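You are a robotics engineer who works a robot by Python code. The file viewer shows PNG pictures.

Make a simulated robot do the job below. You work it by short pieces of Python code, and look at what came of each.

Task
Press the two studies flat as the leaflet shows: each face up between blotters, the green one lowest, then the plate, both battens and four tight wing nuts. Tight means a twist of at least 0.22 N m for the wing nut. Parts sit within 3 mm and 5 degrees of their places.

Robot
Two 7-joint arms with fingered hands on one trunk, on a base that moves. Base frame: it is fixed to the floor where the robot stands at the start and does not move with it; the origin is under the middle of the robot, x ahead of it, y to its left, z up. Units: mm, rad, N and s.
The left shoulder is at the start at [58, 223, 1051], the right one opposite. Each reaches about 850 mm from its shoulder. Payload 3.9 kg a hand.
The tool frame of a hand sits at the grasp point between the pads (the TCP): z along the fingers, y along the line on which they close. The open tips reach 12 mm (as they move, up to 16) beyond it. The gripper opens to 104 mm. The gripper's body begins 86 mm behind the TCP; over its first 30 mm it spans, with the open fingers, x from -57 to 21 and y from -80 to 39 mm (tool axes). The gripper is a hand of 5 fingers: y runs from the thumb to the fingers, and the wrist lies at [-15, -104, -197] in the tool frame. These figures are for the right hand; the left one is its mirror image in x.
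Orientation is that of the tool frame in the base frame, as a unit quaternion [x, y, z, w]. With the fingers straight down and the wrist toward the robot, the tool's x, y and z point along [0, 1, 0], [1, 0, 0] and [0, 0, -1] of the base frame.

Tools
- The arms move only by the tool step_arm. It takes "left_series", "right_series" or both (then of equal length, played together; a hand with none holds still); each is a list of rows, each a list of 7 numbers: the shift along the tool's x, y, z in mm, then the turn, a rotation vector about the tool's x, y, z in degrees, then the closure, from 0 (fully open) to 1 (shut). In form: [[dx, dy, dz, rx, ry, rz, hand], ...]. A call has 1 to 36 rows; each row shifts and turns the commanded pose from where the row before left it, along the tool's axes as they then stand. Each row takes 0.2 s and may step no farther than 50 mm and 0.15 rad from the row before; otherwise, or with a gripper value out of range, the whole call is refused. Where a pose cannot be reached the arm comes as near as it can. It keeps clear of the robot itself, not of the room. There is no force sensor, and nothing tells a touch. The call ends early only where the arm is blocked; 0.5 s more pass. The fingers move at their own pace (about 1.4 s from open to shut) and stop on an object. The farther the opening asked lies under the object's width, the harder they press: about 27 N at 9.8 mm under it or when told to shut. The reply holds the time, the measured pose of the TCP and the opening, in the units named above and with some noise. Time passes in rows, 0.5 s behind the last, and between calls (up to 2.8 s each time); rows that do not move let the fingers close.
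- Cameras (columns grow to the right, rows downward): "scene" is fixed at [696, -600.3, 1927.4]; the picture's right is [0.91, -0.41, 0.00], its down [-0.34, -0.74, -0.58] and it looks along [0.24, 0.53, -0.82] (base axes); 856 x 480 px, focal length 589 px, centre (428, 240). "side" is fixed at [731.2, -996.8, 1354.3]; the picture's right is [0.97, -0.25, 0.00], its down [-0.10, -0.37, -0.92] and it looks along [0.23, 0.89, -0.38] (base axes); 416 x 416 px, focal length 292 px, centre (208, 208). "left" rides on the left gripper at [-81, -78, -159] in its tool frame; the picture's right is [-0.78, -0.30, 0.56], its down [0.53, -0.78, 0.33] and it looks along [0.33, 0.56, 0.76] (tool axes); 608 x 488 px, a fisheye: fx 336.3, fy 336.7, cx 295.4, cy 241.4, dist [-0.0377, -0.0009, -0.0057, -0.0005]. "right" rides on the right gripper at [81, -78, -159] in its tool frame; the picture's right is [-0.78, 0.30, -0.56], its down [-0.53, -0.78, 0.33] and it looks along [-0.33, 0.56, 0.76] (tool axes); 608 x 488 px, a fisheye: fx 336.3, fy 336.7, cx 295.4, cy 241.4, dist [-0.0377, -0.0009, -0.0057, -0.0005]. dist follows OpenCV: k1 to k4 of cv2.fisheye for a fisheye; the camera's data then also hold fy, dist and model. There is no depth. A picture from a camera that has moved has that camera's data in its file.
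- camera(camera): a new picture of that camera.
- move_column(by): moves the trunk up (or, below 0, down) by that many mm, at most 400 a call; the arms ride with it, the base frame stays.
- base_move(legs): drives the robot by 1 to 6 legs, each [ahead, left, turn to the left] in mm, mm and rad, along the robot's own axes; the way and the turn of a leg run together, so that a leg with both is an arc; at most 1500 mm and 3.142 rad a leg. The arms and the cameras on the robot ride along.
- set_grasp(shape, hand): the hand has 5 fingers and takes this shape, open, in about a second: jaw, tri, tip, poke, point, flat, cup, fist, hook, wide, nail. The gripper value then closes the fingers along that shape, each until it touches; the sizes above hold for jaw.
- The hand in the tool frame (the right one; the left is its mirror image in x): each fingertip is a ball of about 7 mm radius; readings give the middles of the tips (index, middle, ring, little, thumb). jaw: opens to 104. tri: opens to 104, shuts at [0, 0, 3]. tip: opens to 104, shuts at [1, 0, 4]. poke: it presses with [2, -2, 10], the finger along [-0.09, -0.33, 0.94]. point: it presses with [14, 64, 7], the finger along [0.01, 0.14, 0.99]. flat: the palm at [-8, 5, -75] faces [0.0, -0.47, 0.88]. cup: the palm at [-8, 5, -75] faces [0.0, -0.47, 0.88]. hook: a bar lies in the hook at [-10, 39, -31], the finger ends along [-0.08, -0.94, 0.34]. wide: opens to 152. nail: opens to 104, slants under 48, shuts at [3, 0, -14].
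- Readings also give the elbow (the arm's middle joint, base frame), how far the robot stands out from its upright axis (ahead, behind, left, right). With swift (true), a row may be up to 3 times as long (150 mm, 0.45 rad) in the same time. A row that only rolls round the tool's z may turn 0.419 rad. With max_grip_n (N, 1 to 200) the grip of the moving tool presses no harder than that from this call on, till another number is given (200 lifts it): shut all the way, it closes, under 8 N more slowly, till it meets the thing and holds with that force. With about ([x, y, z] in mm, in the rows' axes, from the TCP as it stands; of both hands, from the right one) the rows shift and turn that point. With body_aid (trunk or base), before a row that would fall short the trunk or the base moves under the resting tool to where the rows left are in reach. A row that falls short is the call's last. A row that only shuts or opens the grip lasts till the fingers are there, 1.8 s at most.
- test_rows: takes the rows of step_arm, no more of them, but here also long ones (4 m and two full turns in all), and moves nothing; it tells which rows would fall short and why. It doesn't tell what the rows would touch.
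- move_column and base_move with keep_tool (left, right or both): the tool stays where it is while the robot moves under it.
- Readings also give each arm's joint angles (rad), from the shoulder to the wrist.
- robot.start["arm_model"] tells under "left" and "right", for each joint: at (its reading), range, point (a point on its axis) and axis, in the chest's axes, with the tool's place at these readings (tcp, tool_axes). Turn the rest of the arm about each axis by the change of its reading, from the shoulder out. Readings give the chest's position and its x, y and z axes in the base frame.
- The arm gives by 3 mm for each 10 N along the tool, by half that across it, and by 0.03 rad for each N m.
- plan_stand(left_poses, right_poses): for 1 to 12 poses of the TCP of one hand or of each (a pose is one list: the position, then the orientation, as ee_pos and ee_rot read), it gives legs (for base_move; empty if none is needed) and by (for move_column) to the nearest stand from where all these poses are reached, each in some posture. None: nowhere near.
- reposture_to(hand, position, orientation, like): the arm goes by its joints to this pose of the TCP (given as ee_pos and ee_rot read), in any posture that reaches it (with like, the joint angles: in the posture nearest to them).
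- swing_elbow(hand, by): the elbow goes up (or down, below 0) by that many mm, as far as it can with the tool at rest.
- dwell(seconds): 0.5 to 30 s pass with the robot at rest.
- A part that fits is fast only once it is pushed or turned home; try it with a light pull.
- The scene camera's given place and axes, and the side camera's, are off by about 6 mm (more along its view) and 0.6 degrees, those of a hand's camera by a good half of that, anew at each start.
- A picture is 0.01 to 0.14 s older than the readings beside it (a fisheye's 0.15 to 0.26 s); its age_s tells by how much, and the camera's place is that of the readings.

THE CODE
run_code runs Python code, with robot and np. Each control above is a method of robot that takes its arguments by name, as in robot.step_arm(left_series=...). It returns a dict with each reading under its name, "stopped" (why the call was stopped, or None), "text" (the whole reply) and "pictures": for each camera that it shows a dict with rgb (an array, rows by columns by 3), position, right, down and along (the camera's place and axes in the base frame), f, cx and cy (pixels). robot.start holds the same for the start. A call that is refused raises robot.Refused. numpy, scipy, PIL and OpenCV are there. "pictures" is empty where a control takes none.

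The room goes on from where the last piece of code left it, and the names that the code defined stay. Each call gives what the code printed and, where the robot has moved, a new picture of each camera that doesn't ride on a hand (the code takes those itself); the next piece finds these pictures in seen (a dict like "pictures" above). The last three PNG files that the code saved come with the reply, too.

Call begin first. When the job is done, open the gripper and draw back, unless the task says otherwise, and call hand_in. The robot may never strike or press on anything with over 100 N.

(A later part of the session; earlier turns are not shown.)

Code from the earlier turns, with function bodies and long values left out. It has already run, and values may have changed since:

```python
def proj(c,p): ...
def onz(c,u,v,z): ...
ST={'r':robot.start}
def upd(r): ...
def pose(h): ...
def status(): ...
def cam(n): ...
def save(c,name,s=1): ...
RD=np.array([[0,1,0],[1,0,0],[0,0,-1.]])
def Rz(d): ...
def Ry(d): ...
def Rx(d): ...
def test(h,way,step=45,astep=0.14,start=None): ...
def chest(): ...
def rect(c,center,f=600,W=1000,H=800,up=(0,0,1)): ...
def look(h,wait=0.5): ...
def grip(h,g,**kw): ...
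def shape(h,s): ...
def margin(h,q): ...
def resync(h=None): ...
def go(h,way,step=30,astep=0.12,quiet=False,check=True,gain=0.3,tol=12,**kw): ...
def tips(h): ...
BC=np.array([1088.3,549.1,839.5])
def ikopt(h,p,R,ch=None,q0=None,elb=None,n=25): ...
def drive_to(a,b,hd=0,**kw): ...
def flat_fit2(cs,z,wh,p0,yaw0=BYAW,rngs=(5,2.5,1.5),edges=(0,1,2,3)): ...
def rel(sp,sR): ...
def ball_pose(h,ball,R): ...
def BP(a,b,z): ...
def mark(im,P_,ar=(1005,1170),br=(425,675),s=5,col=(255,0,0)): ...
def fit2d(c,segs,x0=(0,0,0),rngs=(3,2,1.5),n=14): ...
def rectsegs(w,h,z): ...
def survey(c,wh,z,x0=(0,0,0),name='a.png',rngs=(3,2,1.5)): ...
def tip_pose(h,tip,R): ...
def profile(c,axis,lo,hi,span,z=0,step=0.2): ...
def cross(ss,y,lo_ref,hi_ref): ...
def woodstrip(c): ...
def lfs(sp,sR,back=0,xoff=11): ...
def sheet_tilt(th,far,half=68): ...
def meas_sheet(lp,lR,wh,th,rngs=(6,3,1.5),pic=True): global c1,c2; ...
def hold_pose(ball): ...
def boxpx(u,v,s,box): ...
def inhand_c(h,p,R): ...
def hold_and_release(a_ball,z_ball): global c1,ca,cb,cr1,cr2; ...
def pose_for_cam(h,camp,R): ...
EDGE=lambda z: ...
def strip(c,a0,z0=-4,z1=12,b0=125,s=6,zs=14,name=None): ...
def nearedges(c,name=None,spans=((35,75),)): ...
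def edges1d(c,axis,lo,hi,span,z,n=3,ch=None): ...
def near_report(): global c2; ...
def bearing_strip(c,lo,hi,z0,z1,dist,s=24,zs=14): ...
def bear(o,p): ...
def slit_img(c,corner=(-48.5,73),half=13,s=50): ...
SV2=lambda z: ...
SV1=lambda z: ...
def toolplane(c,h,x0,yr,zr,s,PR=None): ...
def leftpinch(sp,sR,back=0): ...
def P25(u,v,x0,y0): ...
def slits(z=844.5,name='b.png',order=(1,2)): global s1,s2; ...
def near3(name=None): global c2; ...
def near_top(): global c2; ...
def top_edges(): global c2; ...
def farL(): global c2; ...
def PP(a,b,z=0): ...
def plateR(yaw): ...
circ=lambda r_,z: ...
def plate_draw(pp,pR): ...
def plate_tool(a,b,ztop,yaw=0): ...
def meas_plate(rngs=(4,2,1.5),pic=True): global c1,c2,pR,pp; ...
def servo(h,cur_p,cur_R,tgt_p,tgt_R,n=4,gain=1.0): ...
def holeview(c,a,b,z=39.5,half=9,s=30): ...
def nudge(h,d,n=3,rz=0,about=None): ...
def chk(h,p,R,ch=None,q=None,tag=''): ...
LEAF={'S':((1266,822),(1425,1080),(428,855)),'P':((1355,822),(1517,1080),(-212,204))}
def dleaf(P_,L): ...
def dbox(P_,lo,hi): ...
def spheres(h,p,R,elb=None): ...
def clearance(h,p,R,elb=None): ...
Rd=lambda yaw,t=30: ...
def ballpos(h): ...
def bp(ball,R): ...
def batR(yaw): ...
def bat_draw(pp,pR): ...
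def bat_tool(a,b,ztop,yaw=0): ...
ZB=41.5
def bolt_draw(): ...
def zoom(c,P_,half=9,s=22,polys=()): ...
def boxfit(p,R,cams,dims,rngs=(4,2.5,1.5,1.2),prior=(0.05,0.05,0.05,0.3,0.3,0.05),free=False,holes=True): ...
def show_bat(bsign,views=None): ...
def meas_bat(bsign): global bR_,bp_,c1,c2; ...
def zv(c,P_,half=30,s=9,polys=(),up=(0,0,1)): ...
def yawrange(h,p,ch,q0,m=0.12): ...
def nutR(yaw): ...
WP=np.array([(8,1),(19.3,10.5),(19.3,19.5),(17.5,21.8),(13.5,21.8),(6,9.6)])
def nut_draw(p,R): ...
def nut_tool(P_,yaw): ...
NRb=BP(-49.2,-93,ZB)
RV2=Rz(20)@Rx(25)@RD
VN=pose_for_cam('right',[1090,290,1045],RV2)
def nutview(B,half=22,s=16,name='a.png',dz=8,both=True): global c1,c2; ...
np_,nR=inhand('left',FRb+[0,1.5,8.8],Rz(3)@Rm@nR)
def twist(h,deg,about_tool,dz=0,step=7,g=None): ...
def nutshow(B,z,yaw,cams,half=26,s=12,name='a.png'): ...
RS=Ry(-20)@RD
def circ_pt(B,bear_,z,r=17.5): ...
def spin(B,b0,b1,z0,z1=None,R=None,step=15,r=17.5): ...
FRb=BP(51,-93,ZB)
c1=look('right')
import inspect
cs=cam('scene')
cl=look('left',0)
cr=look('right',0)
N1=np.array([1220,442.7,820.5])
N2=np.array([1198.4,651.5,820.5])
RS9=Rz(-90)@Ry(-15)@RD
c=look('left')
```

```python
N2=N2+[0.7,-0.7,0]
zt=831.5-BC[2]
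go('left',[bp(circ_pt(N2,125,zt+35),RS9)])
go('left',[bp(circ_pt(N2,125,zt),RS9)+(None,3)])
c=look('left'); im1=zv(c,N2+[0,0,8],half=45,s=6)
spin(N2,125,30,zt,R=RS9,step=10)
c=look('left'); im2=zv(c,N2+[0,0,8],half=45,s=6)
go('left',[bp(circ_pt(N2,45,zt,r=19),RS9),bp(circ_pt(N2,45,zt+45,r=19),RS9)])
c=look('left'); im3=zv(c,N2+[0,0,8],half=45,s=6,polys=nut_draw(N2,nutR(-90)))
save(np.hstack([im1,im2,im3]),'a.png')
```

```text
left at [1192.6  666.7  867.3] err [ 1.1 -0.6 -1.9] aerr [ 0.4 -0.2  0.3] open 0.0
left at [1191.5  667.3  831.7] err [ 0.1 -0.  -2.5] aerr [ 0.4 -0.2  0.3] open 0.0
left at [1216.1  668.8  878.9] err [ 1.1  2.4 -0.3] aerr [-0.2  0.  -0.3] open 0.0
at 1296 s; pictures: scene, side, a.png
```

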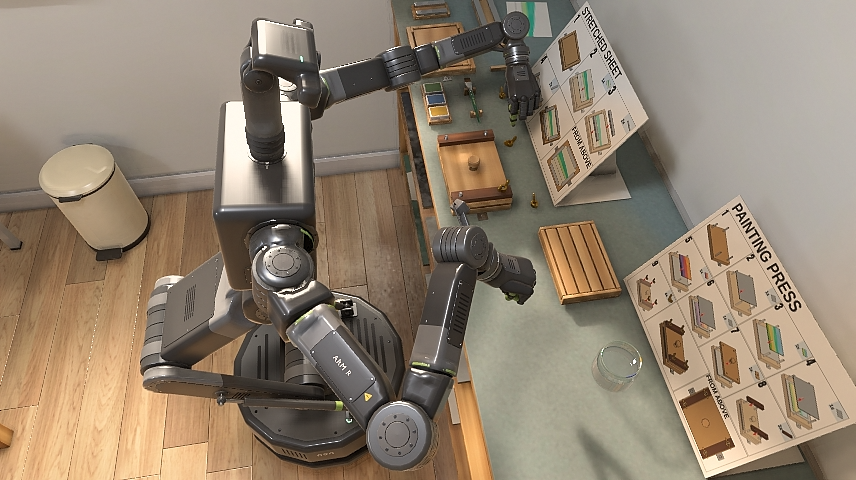

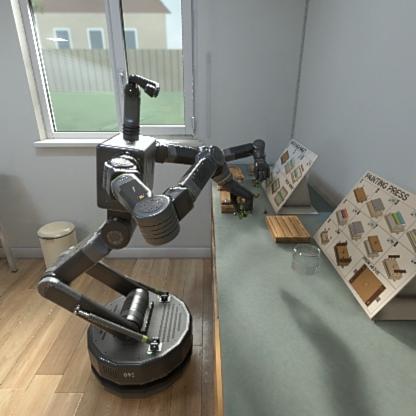

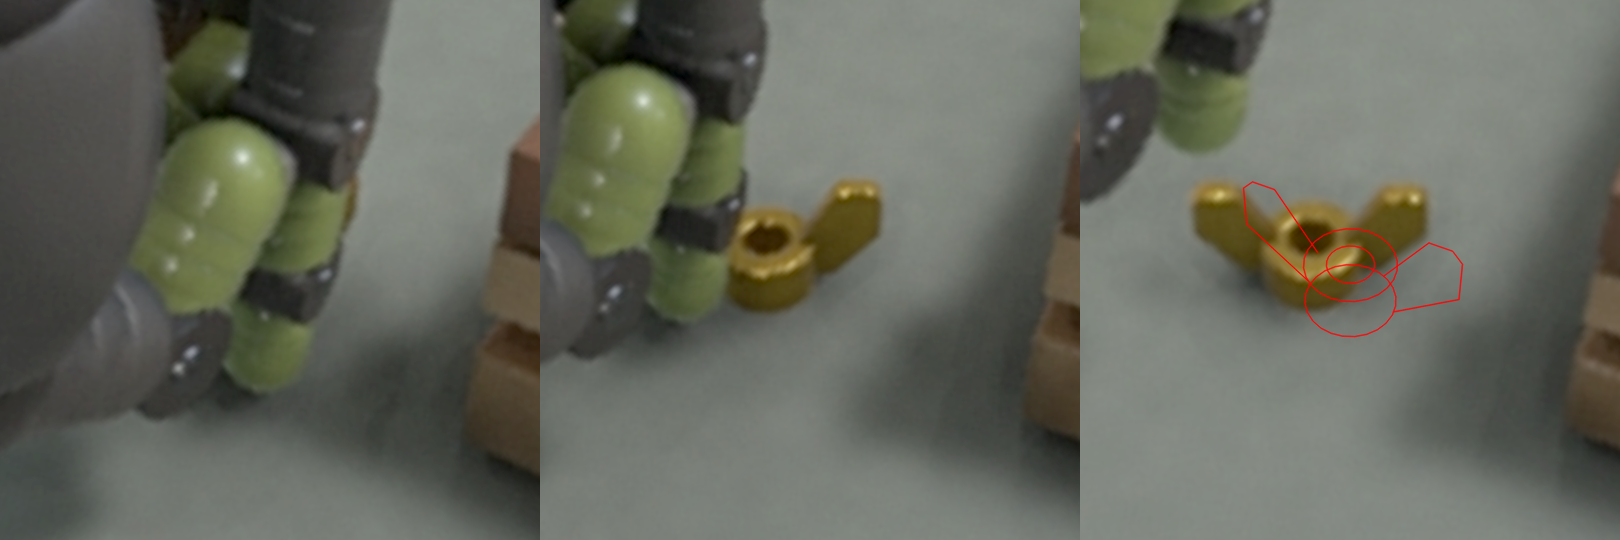

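```python
import cv2
from scipy.optimize import minimize
tt=np.linspace(0,2*np.pi,24,endpoint=False)
HUB=np.array([[8*np.cos(t),8*np.sin(t),z] for t in tt for z in (0,9.6)])
WPo=np.array([[7,1.0],[19.5,10.2],[20,18.5],[18,22],[13.5,22],[6,9.6]])
WING=[np.array([[s_*x,y,z] for x,z in WPo for y in (-1.9,1.9)]) for s_ in (1,-1)]
def nutmask(v,P_,R,ss=1):
    H,W=v['rgb'].shape[:2]; m=np.zeros((H,W),np.uint8)
    for G in [HUB]+WING:
        uv=proj(v,P_+G@R.T); uv=np.array(uv)[:,:2]
        cv2.fillConvexPoly(m,cv2.convexHull(np.round(uv*16).astype(np.int32)),255,cv2.LINE_AA,4)
    return m/255.
def brass(rgb):
    f=rgb.astype(float); s=(f[...,0]-f[...,2])/(f[...,0]+f[...,2]+8); g=(f[...,0]-f[...,1])/(f[...,0]+f[...,1]+8)
    return np.clip((s-0.12)/0.25,0,1)*np.clip((g+0.02)/0.03,0,1)
def nutfit(cs_,P0,yaw0,show='a.png'):
    vs=[]
    for c in cs_:
        d=np.linalg.norm(np.array(c['position'])-P0); v=rect(c,P0+[0,0,10],f=5*d,W=360,H=360); vs.append((v,brass(v['rgb'])))
    def cost(x): return sum(((cv2.GaussianBlur(nutmask(v,np.array([x[0],x[1],P0[2]]),nutR(x[2])),(0,0),2)-m)**2).sum() for v,m in vs)
    best=None
    for dy in (0,30,-30):
        x0=np.array([P0[0],P0[1],yaw0+dy]); r=minimize(cost,x0,method='Nelder-Mead',options=dict(initial_simplex=np.vstack([x0,x0+np.diag([4,4,15])]),xatol=0.03,fatol=0.5))
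        if best is None or r.fun<best.fun: best=r
    x=best.x; P_=np.array([x[0],x[1],P0[2]])
    if show: save(np.hstack([zv(c,P_+[0,0,10],half=28,s=9,polys=nut_draw(P_,nutR(x[2]))) for c in cs_]+[cv2.resize(np.repeat((vs[0][1]*255).astype(np.uint8)[...,None],3,2),(504,504))]),show)
    return P_,x[2],round(best.fun/sum(m.sum() for v,m in vs),2)
print(nutfit([c],N2+[3,-8,0],-110))
```

```text
(array([1207.5,  648.2,  820.5]), np.float64(-65.65151258065097), np.float64(0.05))
at 1296 s; pictures: a.png
```

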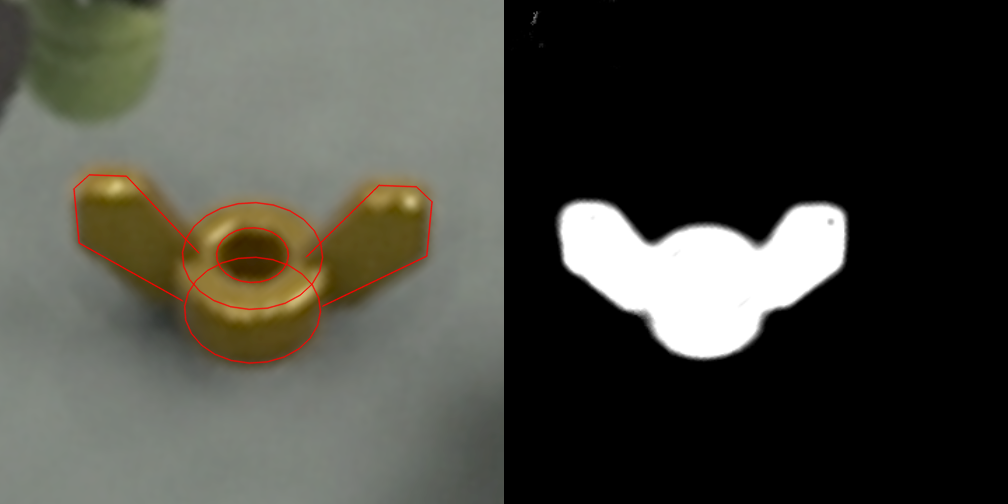

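```python
N2=np.array([1207.5,648.2,820.5])
go('left',[bp(circ_pt(N2,70,zt+35),RS9)])
go('left',[bp(circ_pt(N2,70,zt+1),RS9)+(None,3)])
spin(N2,70,22,zt+1,R=RS9,step=10)
go('left',[bp(circ_pt(N2,45,zt+1,r=19),RS9),bp(circ_pt(N2,45,zt+45,r=19),RS9)])
c=look('left'); r_=nutfit([c],N2,-90); print(r_); N2,Y2=r_[:2]
go('left',[bp(N2+[0,0,100],RS9),bp(N1+[0,0,100],RS9),bp(N1+[10,-5,60],RS9)])
c=look('left'); r_=nutfit([c],N1,-3,'b.png'); print(r_); N1,Y1=r_[:2]; save(c['rgb'],'c.png')
```

```text
left at [1217.4  666.7  869.8] err [ 1.5 -0.1  0.6] aerr [-0.2  0.1 -0.3] open 0.0
left at [1216.9  667.3  831.8] err [ 1.   0.5 -3.4] aerr [-0.1  0.1  0.1] open 0.0
left at [1224.9  665.2  881. ] err [1.6 1.4 1.8] aerr [-0.1  0.1  0.1] open 0.0
(array([1210.7,  646.7,  820.5]), np.float64(-84.34918507565997), np.float64(0.05))
left at [1232.1  438.1  883.7] err [-0.3 -1.7  0.5] aerr [0.  0.2 0.2] open 0.0
(array([1219.6,  441.7,  820.5]), np.float64(-0.998341969653554), np.float64(0.05))
at 1308 s; pictures: scene, side, a.png, b.png, c.png
```

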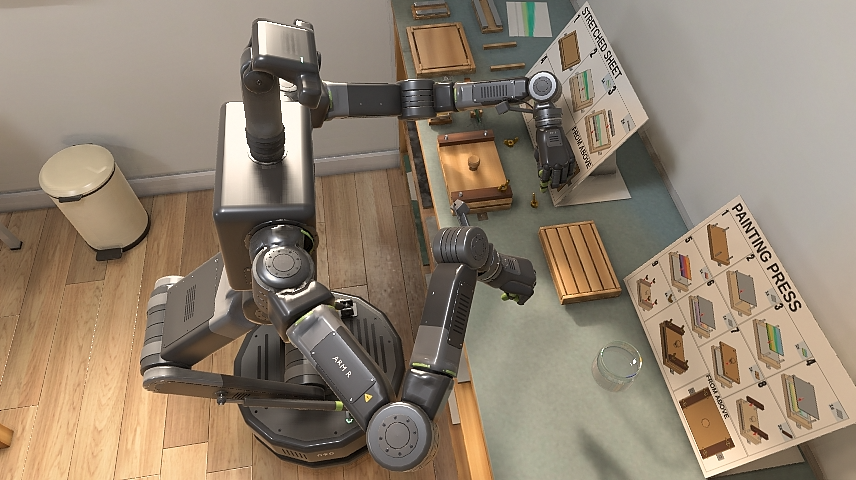

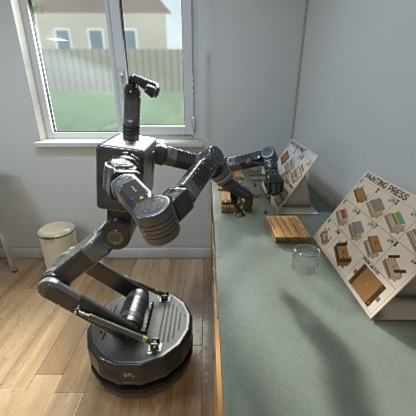

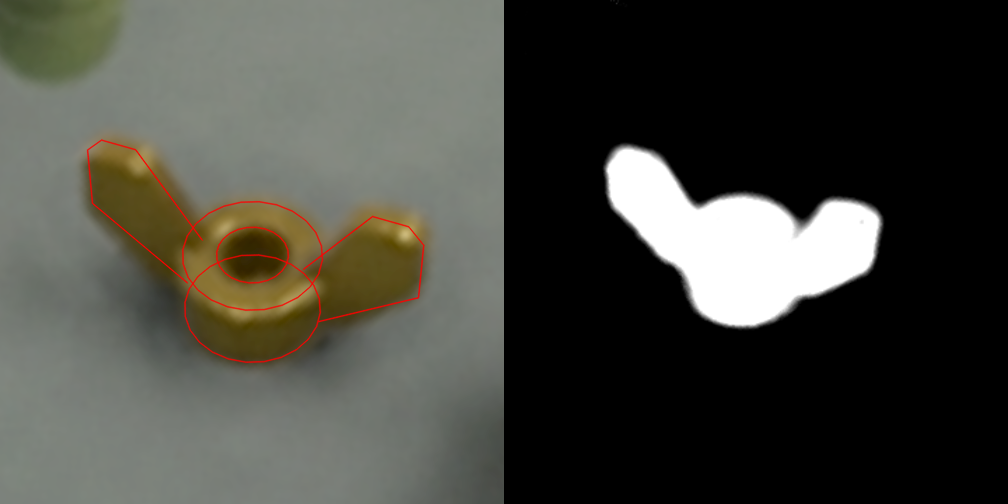

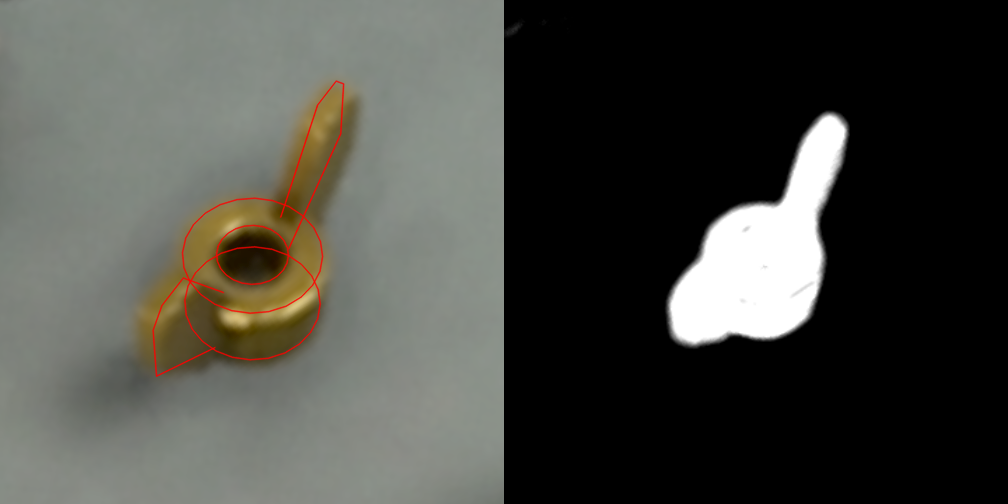

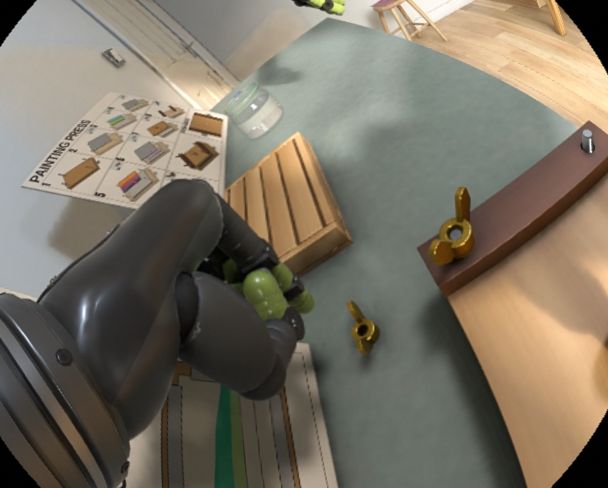

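```python
go('left',[bp(circ_pt(N1,42,zt+35),RS9)])
go('left',[bp(circ_pt(N1,42,zt+2),RS9)+(None,3)])
spin(N1,42,100,zt+1,R=RS9,step=10)
spin(N1+[-6,0,0],90,150,zt+1,R=RS9,step=10)
go('left',[bp(circ_pt(N1+[-6,0,0],125,zt+1,r=19),RS9),bp(circ_pt(N1,125,zt+45,r=19),RS9),bp(N1+[5,10,60],RS9)])
c=look('left'); r_=nutfit([c],N1+[-8,-2,0],-90); print(r_); save(c['rgb'],'c.png')
```

```text
left at [1235.3  455.1  868.9] err [ 0.3 -0.5 -0.3] aerr [0.  0.2 0.4] open 0.0
left at [1235.3  455.   835.9] err [ 0.3 -0.6 -0.3] aerr [0.  0.2 0.1] open 0.0
left at [1226.4  454.5  884.4] err [-0.6  0.7  1.2] aerr [ 0.2 -0.1 -0.4] open 0.0
(array([1206. ,  439.4,  820.5]), np.float64(-109.5555311018646), np.float64(0.05))
at 1315 s; pictures: scene, side, a.png, c.png
```

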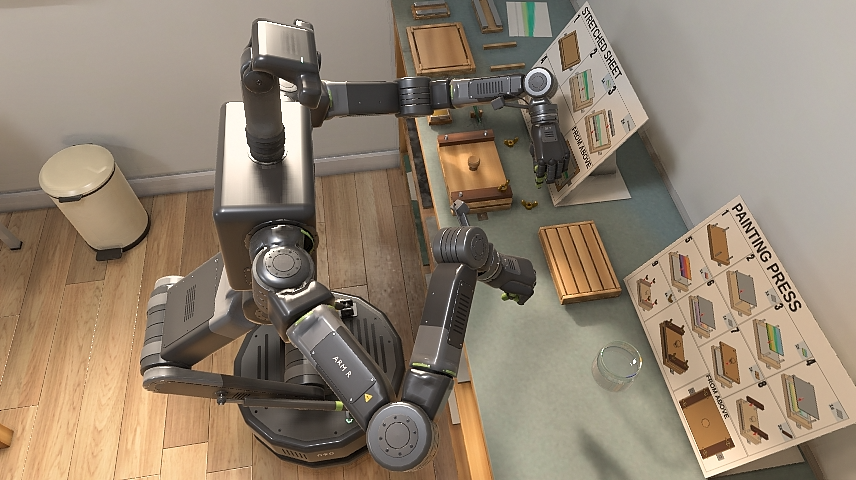

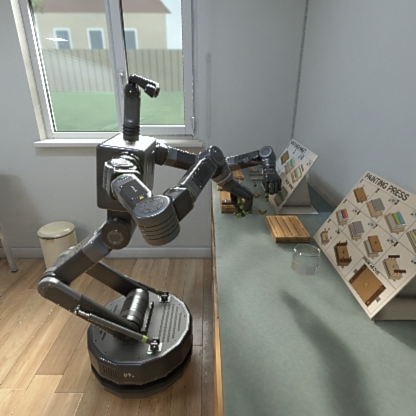

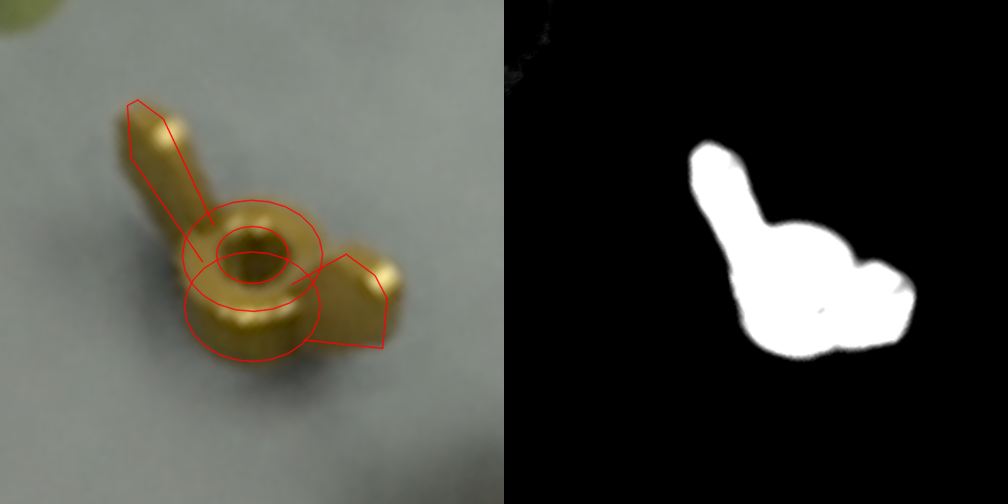

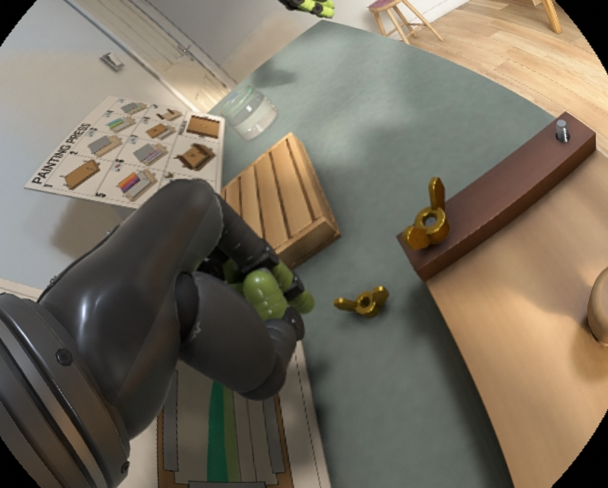

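```python
N1=r_[0]
go('left',[bp(circ_pt(N1,112,zt+35),RS9)])
go('left',[bp(circ_pt(N1,112,zt+1),RS9)+(None,3)])
spin(N1,112,160,zt+1,R=RS9,step=10)
go('left',[bp(circ_pt(N1,135,zt+1,r=19),RS9),bp(circ_pt(N1,125,zt+45,r=19),RS9),bp(N1+[15,10,60],RS9)])
c=look('left'); r_=nutfit([c],N1+[-1,-2,0],-90); print(r_); N1,Y1=r_[:2]
go('left',[bp(N1+[0,10,120],RS9),([1190,700,960],Rz(-45)@RD)])
test('left',[([1200,880,930],RD)])
```

```text
left at [1202.6  459.1  871. ] err [0.8 1.2 1.8] aerr [ 0.2 -0.4 -0.2] open 0.0
left at [1202.2  458.9  833.6] err [ 0.3  1.  -1.6] aerr [ 0.1  0.1 -0.2] open 0.0
left at [1222.9  450.6  883.8] err [-0.5 -1.1  0.6] aerr [ 0.2  0.1 -0.3] open 0.0
(array([1204.7,  437.1,  820.5]), np.float64(-94.79297485920341), np.float64(0.07))
left at [1189.1  699.8  960. ] err [-0.9 -0.2 -0. ] aerr [-0.2  0.   0.4] open 0.0
every row is in reach
left fingertips at the last pose, as now bent (base frame): [[1388.0, 534.0, 927.0], [1387.0, 547.0, 977.0], [1388.0, 563.0, 985.0], [1389.0, 575.0, 992.0], [1384.0, 532.0, 971.0]]
at 1323 s; pictures: scene, side, a.png
```

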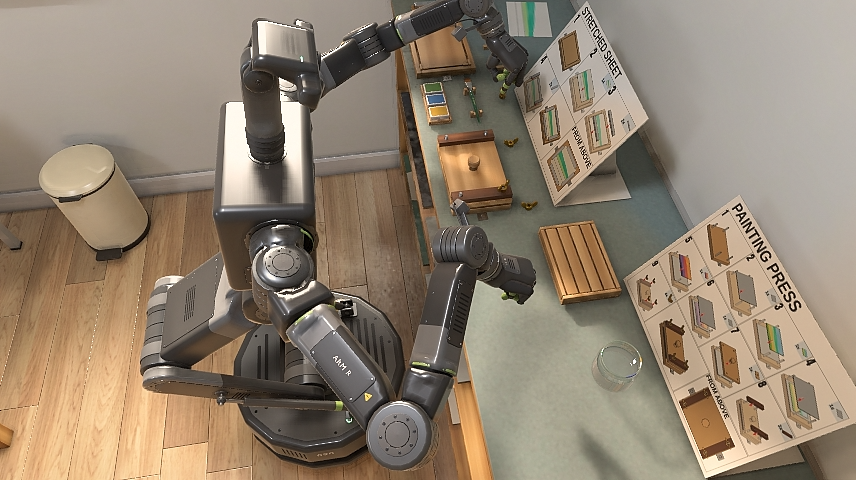

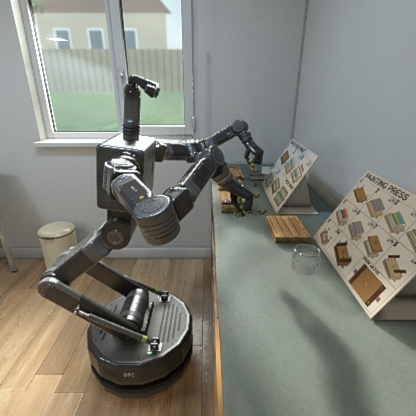

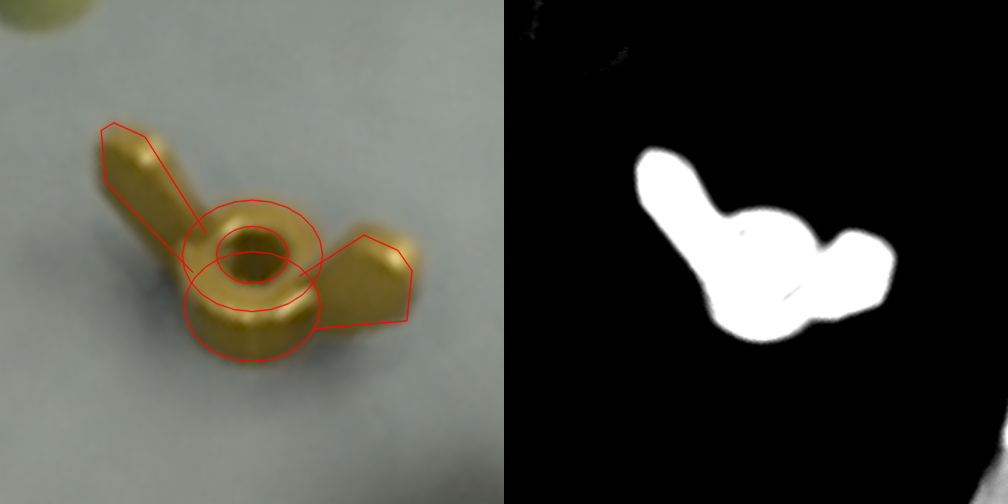

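```python
go('left',[([1215,880,930],RD)])
c=look('left'); save(c['rgb'],'c.png')
r_=nutfit([c],np.array([1230,835,820.5]),0); print(r_); status()
```

```text
left at [1215.   879.8  928.2] err [-0.  -0.2 -1.8] aerr [-0.2 -0.  -0. ] open 0.0
(array([1230.5,  829.3,  820.5]), np.float64(2.0551949107010445), np.float64(0.09))
t 1325.5 robotT [618.5 379.7] hd 0.003 chest [ 632.   378.2 1080.3] pitch 7.8 travel [-199.0, 193.0]
left [1215.1  879.4  928.2] y [1.0, 0.003, -0.002] z [-0.002, 0.001, -1.0] open 0.0 poke q [1.23, 1.05, -0.62, 1.26, 1.15, -1.34, 0.01] elb [ 828.7  876.8 1014. ]
right [1070.3  150.   942.1] y [1.0, 0.003, -0.002] z [-0.002, 0.001, -1.0] open 0.0 tri q [1.51, 1.08, -1.1, 2.27, -2.04, 1.58, -2.05] elb [ 837.3 -127.5 1053.3]
at 1326 s; pictures: scene, side, c.png, a.png
```

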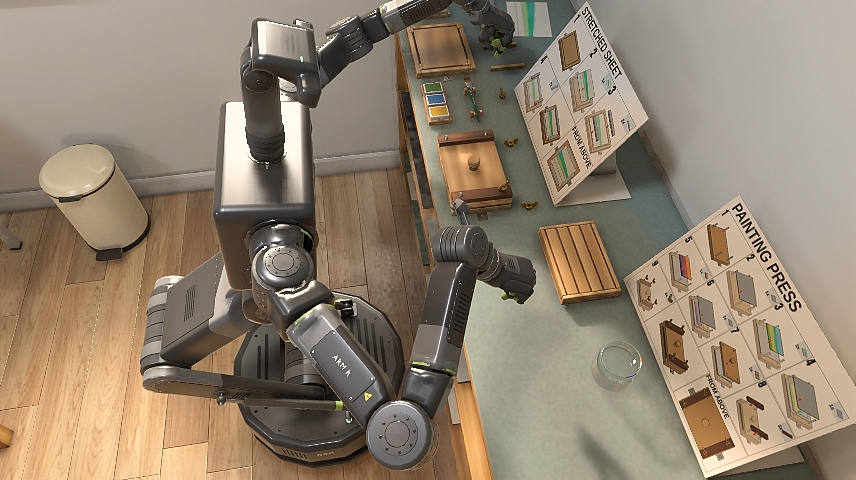

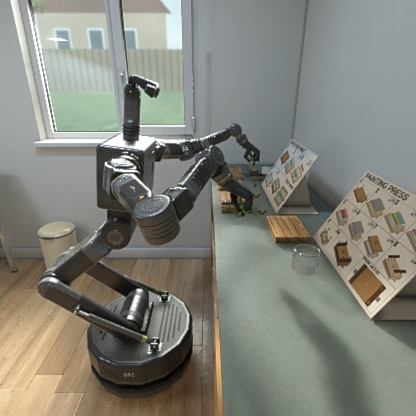

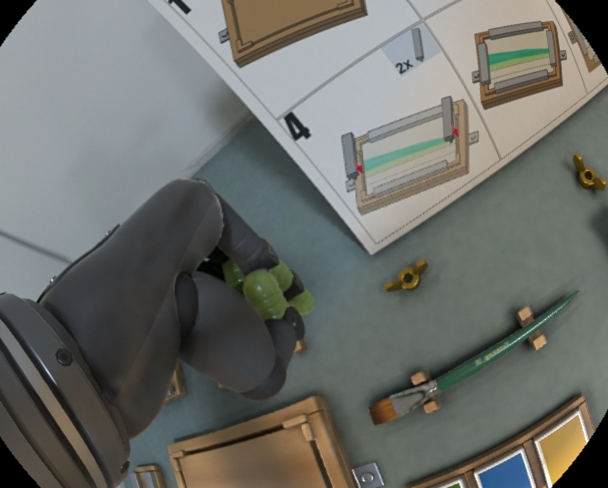

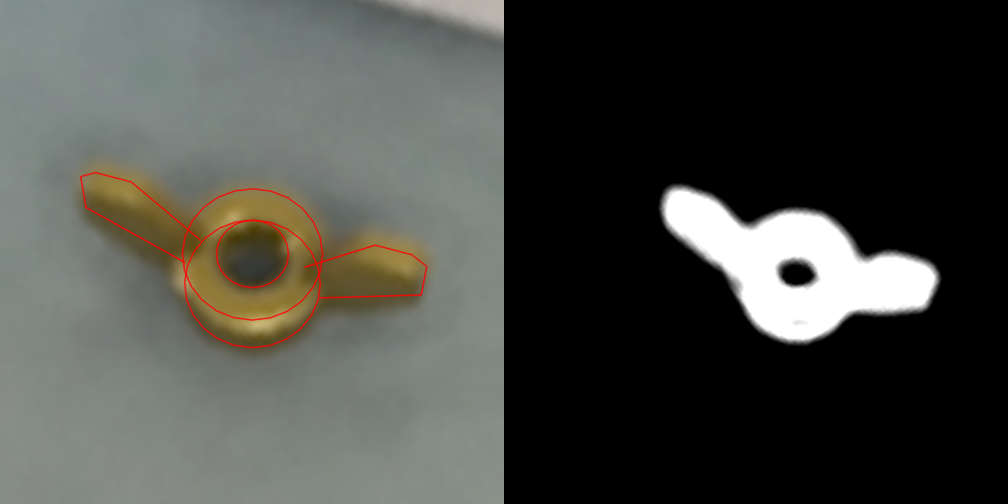

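```python
N3,Y3=r_[:2]
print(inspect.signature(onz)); print(onz(c,373,253,822),onz(c,585,122,822),onz(c,317,396,838))
print(LEAF['S'])
go('left',[([1200,830,930],RD)])
shape('left','tri'); grip('left',0.66); print(tips('left'))
RG=Rz(Y3)@Ry(-1.5)@RD; p=N3+[0,0,11]
print([round(dleaf(p+RG@t,LEAF['S'])-7,1) for t in tips('left')],clearance('left',p,RG))
cs=cam('side'); save(zv(cs,np.array([1200,830,960.]),half=120,s=3),'b.png')
c=look('left'); save(c['rgb'],'c.png')
```

```text
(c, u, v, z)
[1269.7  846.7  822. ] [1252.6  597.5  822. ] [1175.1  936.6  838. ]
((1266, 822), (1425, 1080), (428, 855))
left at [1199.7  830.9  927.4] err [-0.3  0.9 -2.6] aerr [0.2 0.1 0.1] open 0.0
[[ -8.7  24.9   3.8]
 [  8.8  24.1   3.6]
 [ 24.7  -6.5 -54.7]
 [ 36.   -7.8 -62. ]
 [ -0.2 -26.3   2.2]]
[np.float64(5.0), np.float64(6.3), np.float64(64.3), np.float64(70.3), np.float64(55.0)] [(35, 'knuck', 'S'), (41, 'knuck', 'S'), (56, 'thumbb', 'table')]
at 1330 s; pictures: scene, side, b.png, c.png
```

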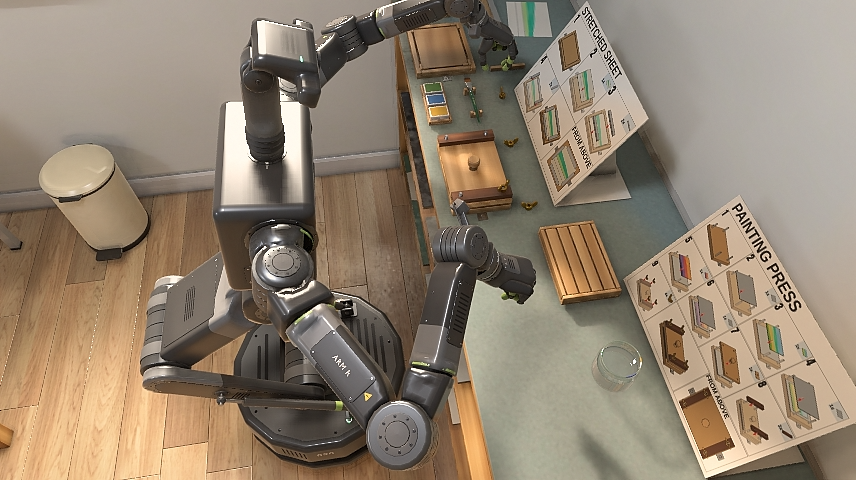

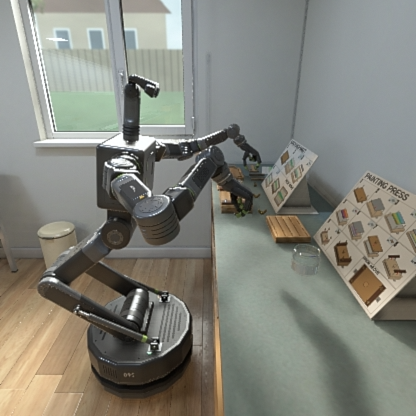

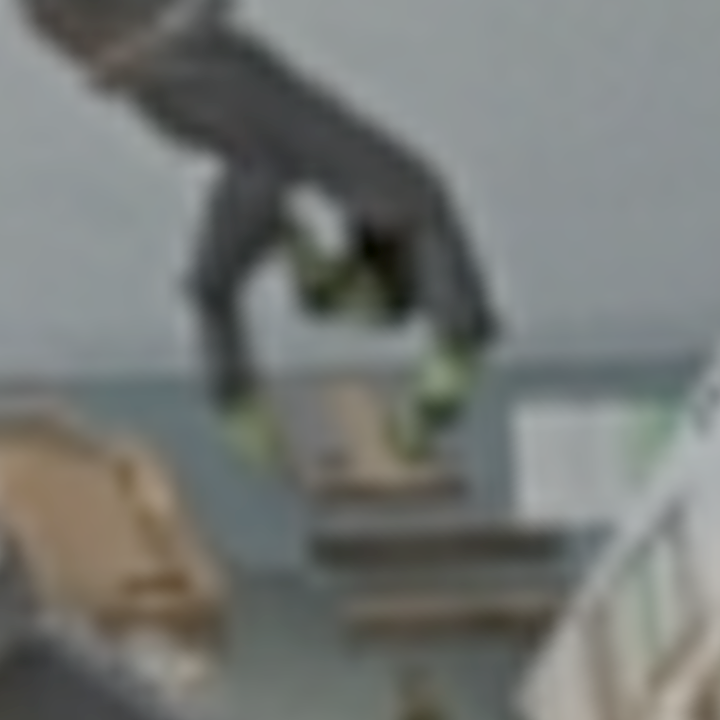

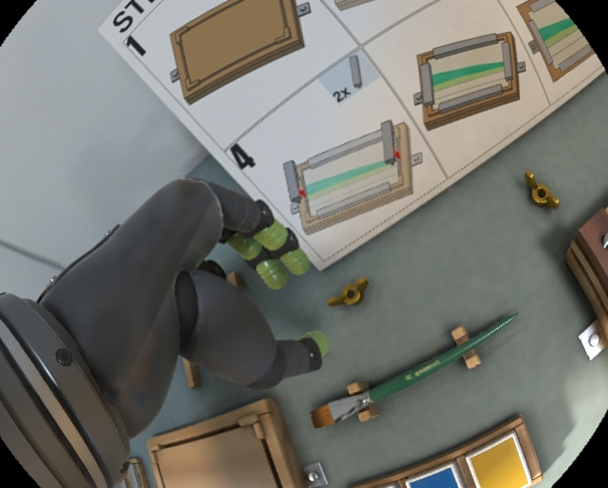

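```python
def nutpick(N,Y,g=0.75,hover=True):
    RG=Rz(Y)@Ry(-1.5)@RD; p=N+[0,0,11]
    go('left',[(p+[0,0,22],RG,g)],gain=0.5); 
    c=look('left'); pm,Rm=pose('left'); r_=nutfit([c],N,Y,None); print('seen',r_, 'tcp',pm)
    save(zv(c,N+[0,0,18],half=45,s=8,polys=nut_draw(r_[0],nutR(r_[1]))+[pm+Rm@t for t in tips('left')]),'a.png')
    return r_,c
r_,c=nutpick(N3,Y3)
print(VN, RV2, pose_for_cam('right',[1090,290,1045],RV2))
```

```text
left at [1228.8  829.3  854.4] err [-1.7  0.   0.9] aerr [-0.1 -0.1  0.3] open 25.3
seen (array([1229.6,  829.6,  820.5]), np.float64(1.0770940533735942), np.float64(0.05)) tcp [1228.7  829.4  854.4]
(array([1162.1,  305.9,  869.6]), array([[-0.3,  0.9, -0.1],
       [ 0.9,  0.3,  0.4],
       [ 0.4,  0. , -0.9]])) [[-0.3  0.9 -0.1]
 [ 0.9  0.3  0.4]
 [ 0.4  0.  -0.9]] (array([1162.1,  305.9,  869.6]), array([[-0.3,  0.9, -0.1],
       [ 0.9,  0.3,  0.4],
       [ 0.4,  0. , -0.9]]))
at 1332 s; pictures: scene, side, a.png
```

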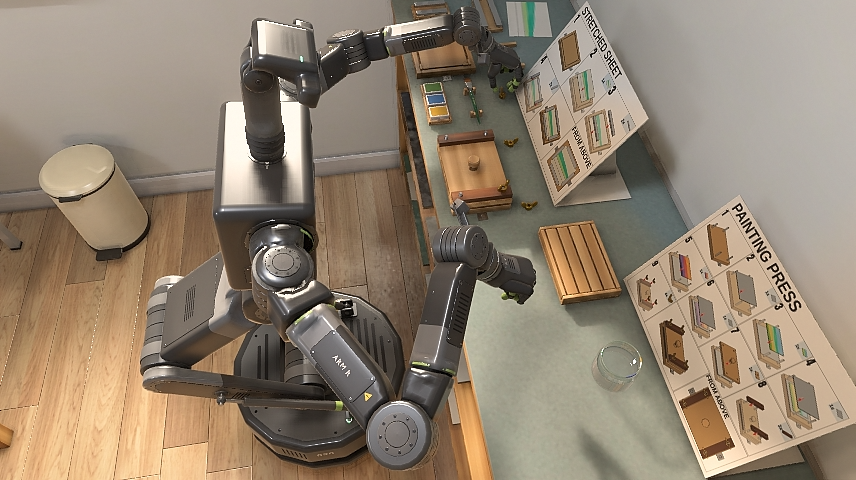

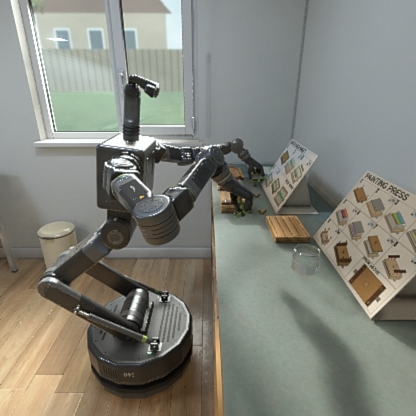

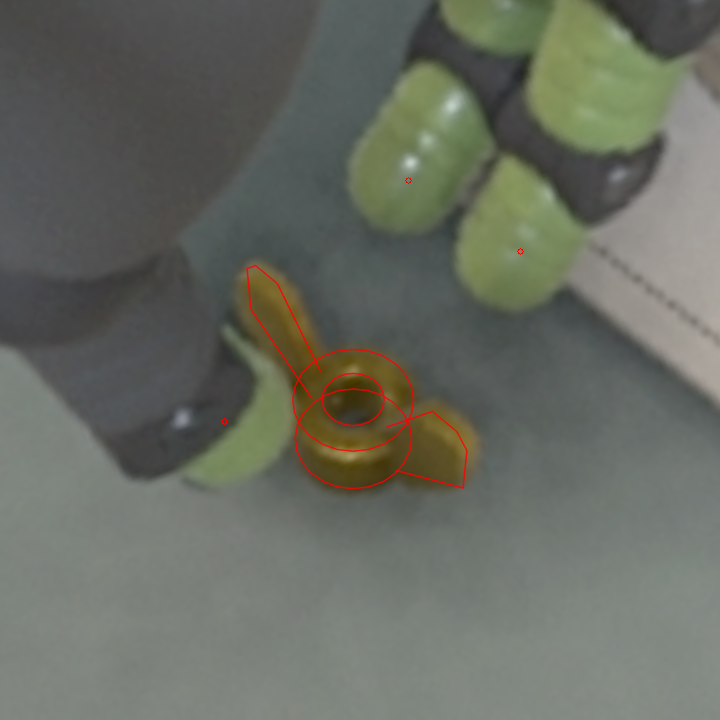

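```python
def nutgrab(N):
    pm,Rm=pose('left'); d=N+[0,0,11]-pm
    nudge('left',[d[0]*0.7,d[1]*0.7,d[2]+3],n=4); pm,Rm=pose('left'); print('low',pm)
    nudge('left',[0,0,N[2]+11-pm[2]],n=2); print('down',pose('left')[0])
    r=grip('left',1.0,max_grip_n=10); print('open',r['left_opening'],tips('left')[[0,1,4]].tolist(),pose('left')[0])
    nudge('left',[0,0,24],n=4); 
    c=look('left'); pm,Rm=pose('left'); P_=pm+Rm@np_; print('open',ST['r']['left_opening'],pm)
    save(np.hstack([zv(c,P_+[0,0,10],half=28,s=11,polys=nut_draw(P_,Rm@nR)),zv(c,P_+[0,0,10],half=28,s=11)]),'a.png'); return c
c=nutgrab(r_[0])
```

```text
low [1229.2  828.2  833.9]
down [1228.8  828.   833.5]
open 8.5 [[-8.6, 9.2, 3.6], [7.9, 11.9, 3.5], [0.6, -13.1, 3.1]] [1228.3  828.3  833.1]
open 7.0 [1230.1  828.3  855.8]
at 1337 s; pictures: scene, side, a.png
```

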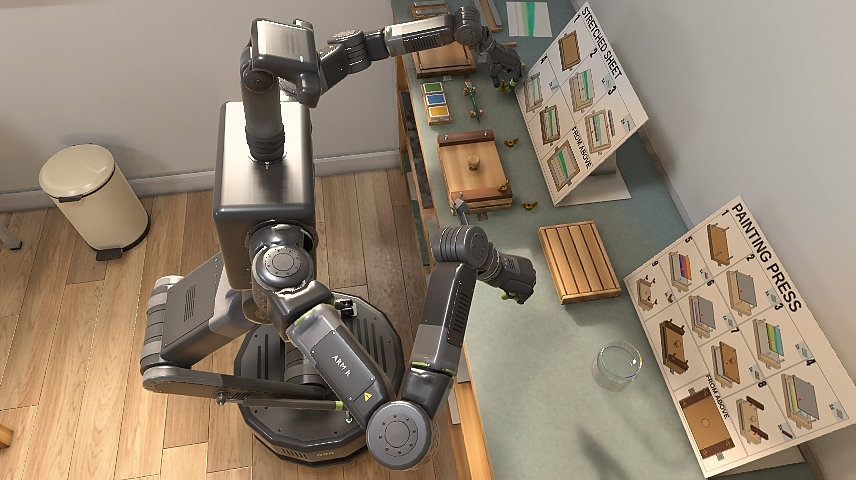

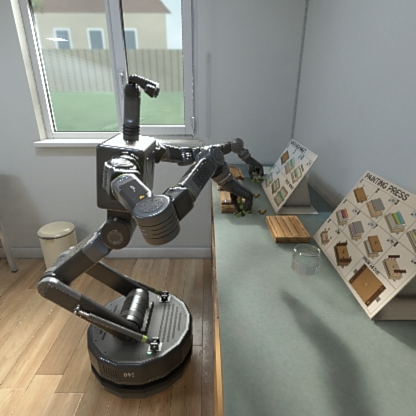

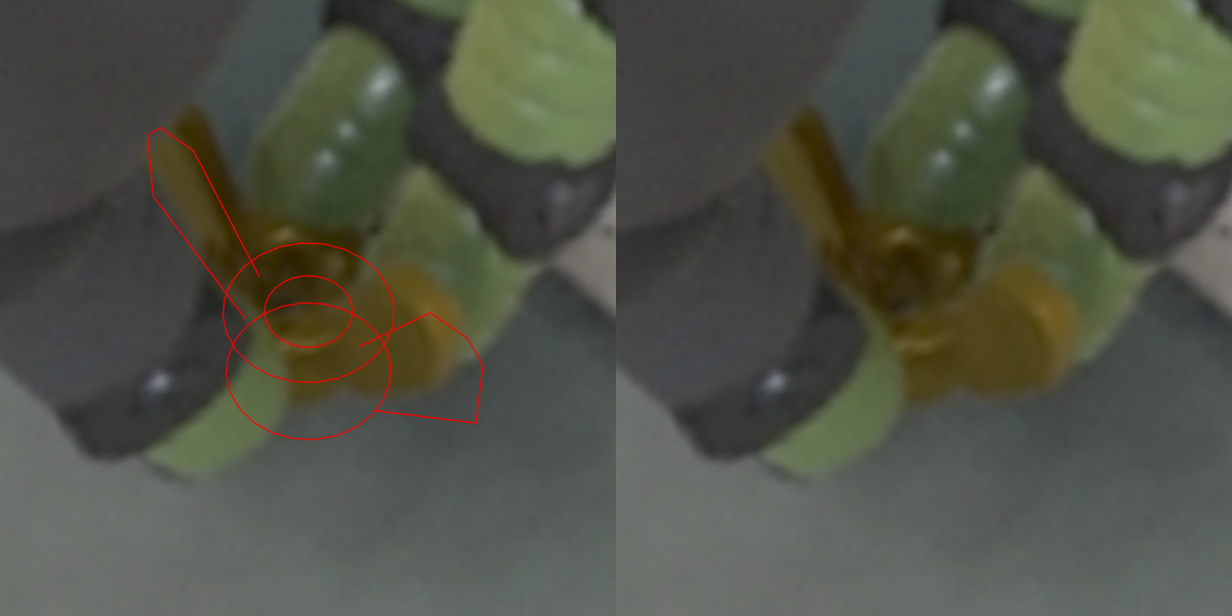

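```python
go('left',[([1215,800,930],RD),(BP(51,93,ZB+45),RD)])
FLb=BP(51,93,ZB); NLb=BP(-49.2,93,ZB)
print(FLb,NLb,NRb,FRb)
cr=look('right',0)
def camat(h,p,R,c0):
    p0,R0=c0['tcp']; c=dict(c0); M=R@R0.T
    c['position']=p+M@(np.array(c0['position'])-p0)
    for k in ('right','down','along'): c[k]=M@np.array(c0[k])
    return c
def findview(B,top=6):
    out=[]; q0=np.array(ST['r']['right_joint angles']); ch=chest()
    for yaw in (10,20,30,45):
      for tx in (0,15,25,35):
        for ty in (0,-10,10):
            R=Rz(yaw)@Rx(tx)@Ry(ty)@RD
            for off in ([-50,-166,164],[-20,-170,190],[-50,-166,200],[-20,-220,164],[-50,-220,190],[0,-250,150],[-50,-260,164]):
                p,_=pose_for_cam('right',B+off,R); c=camat('right',p,R,cr); uv=proj(c,B+[0,0,8]); 
                if not(35<uv[0]<300 and 40<uv[1]<450 and np.hypot(uv[0]-295,uv[1]-241)<295): continue
                if p[2]<(925 if (p[1]>400 and p[0]>990) else 865): continue
                if np.linalg.norm(p[:2]-B[:2])<140: continue
                out.append((np.linalg.norm(off),yaw,tx,ty,off,p,R,uv))
    out.sort(key=lambda x:x[0]); res=[]
    for o in out:
        q=ikopt('right',o[5],o[6],ch,q0)
        if q is not None and margin('right',q)>0.1:
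            res.append(o); print(round(o[0]),o[1:5],o[5],o[7],np.round(q,2).tolist(),round(margin('right',q),2),clearance('right',o[5],o[6])[:2])
            if len(res)>=top: break
    return res
res=findview(FLb)
```

```text
left at [1138.3  640.2  924. ] err [-0.1 -2.3 -2. ] aerr [-0.2 -0.  -0.2] open 6.1
[1138.5  642.5  881. ] [1038.3  641.7  881. ] [1039.9  455.7  881. ] [1140.1  456.5  881. ]
256 (45, 0, -10, [-20, -170, 190]) [1247.1  483.9  931.2] [ 53.8 143. ] [1.81, 0.16, -1.66, 1.21, -1.73, 0.76, -2.75] 0.25 [(63, 'knuck', 'S'), (90, 'knuck', 'S')]
265 (30, 0, 0, [-50, -166, 200]) [1193.3  441.3  926.2] [ 66.1 102.9] [1.88, 0.23, -1.68, 1.46, -1.85, 1.05, -2.31] 0.63 [(85, 'thumbb', 'press'), (98, 'palm', 'press')]
265 (45, 0, 0, [-50, -166, 200]) [1198.9  469.7  926.2] [122.9 105.7] [1.83, 0.17, -1.62, 1.32, -1.7, 0.98, -2.7] 0.3 [(84, 'thumbb', 'press'), (93, 'knuck', 'S')]
265 (45, 0, -10, [-50, -166, 200]) [1217.1  487.9  941.2] [ 89.8 154.7] [1.86, 0.19, -1.68, 1.36, -1.79, 0.78, -2.6] 0.4 [(93, 'thumbb', 'press'), (94, 'knuck', 'S')]
295 (10, 15, 10, [-50, -220, 190]) [1139.5  393.6  890. ] [38.2 99.8] [1.77, 0.45, -1.61, 1.71, -1.85, 1.12, -1.91] 0.81 [(65, 'knuck', 'press'), (75, 'knuck', 'rack')]
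295 (45, 0, -10, [-50, -220, 190]) [1217.1  433.9  931.2] [88.4 97.3] [1.85, 0.34, -1.69, 1.47, -1.79, 0.76, -2.64] 0.36 [(90, 'knuck', 'S'), (90, 'thumbb', 'press')]
at 1339 s; pictures: scene, side
```

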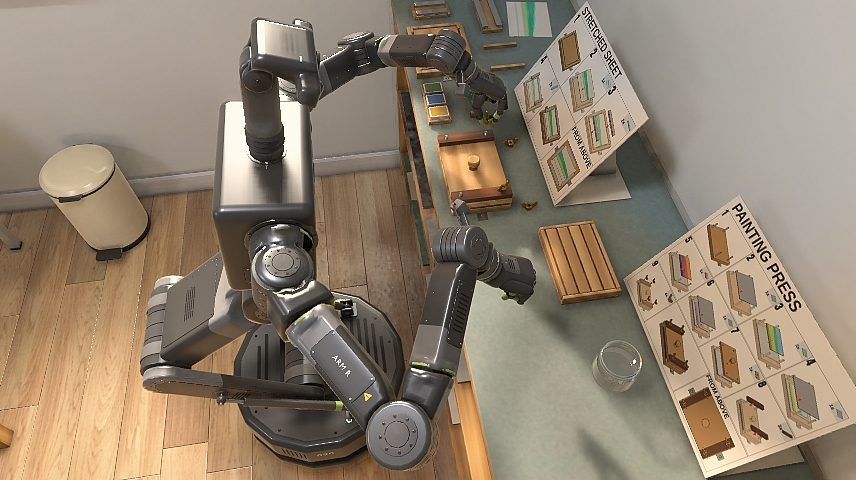

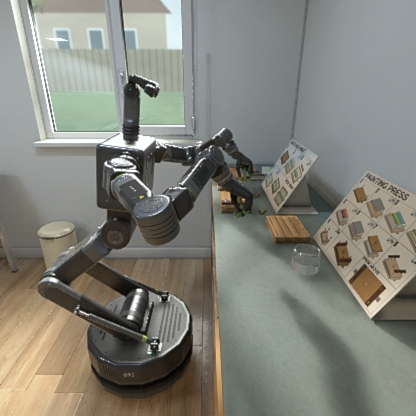

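```python
VF=(np.array([1199,440,930.]),Rz(45)@RD)
go('right',[([1100,250,960],Rz(10)@RD),([1170,370,950],Rz(35)@RD),VF])
nutview(FLb,half=28,s=11,dz=40); save(c1['rgb'],'b.png'); print(ST['r']['left_opening'],tips('left'))
```

```text
right at [1198.9  440.3  927.2] err [-0.1  0.3 -2.8] aerr [0.3 0.2 0.1] open 0.0
nut rel bolt [-0.2 -1.7 29.9] tilt [1.4 0.1]
6.1 [[ -8.7   7.4   4.3]
 [  9.2  11.8   3.8]
 [ 24.6  -3.8 -64.8]
 [ 37.4  -6.6 -70.2]
 [  0.8 -12.5   3.1]]
at 1343 s; pictures: scene, side, a.png, b.png
```

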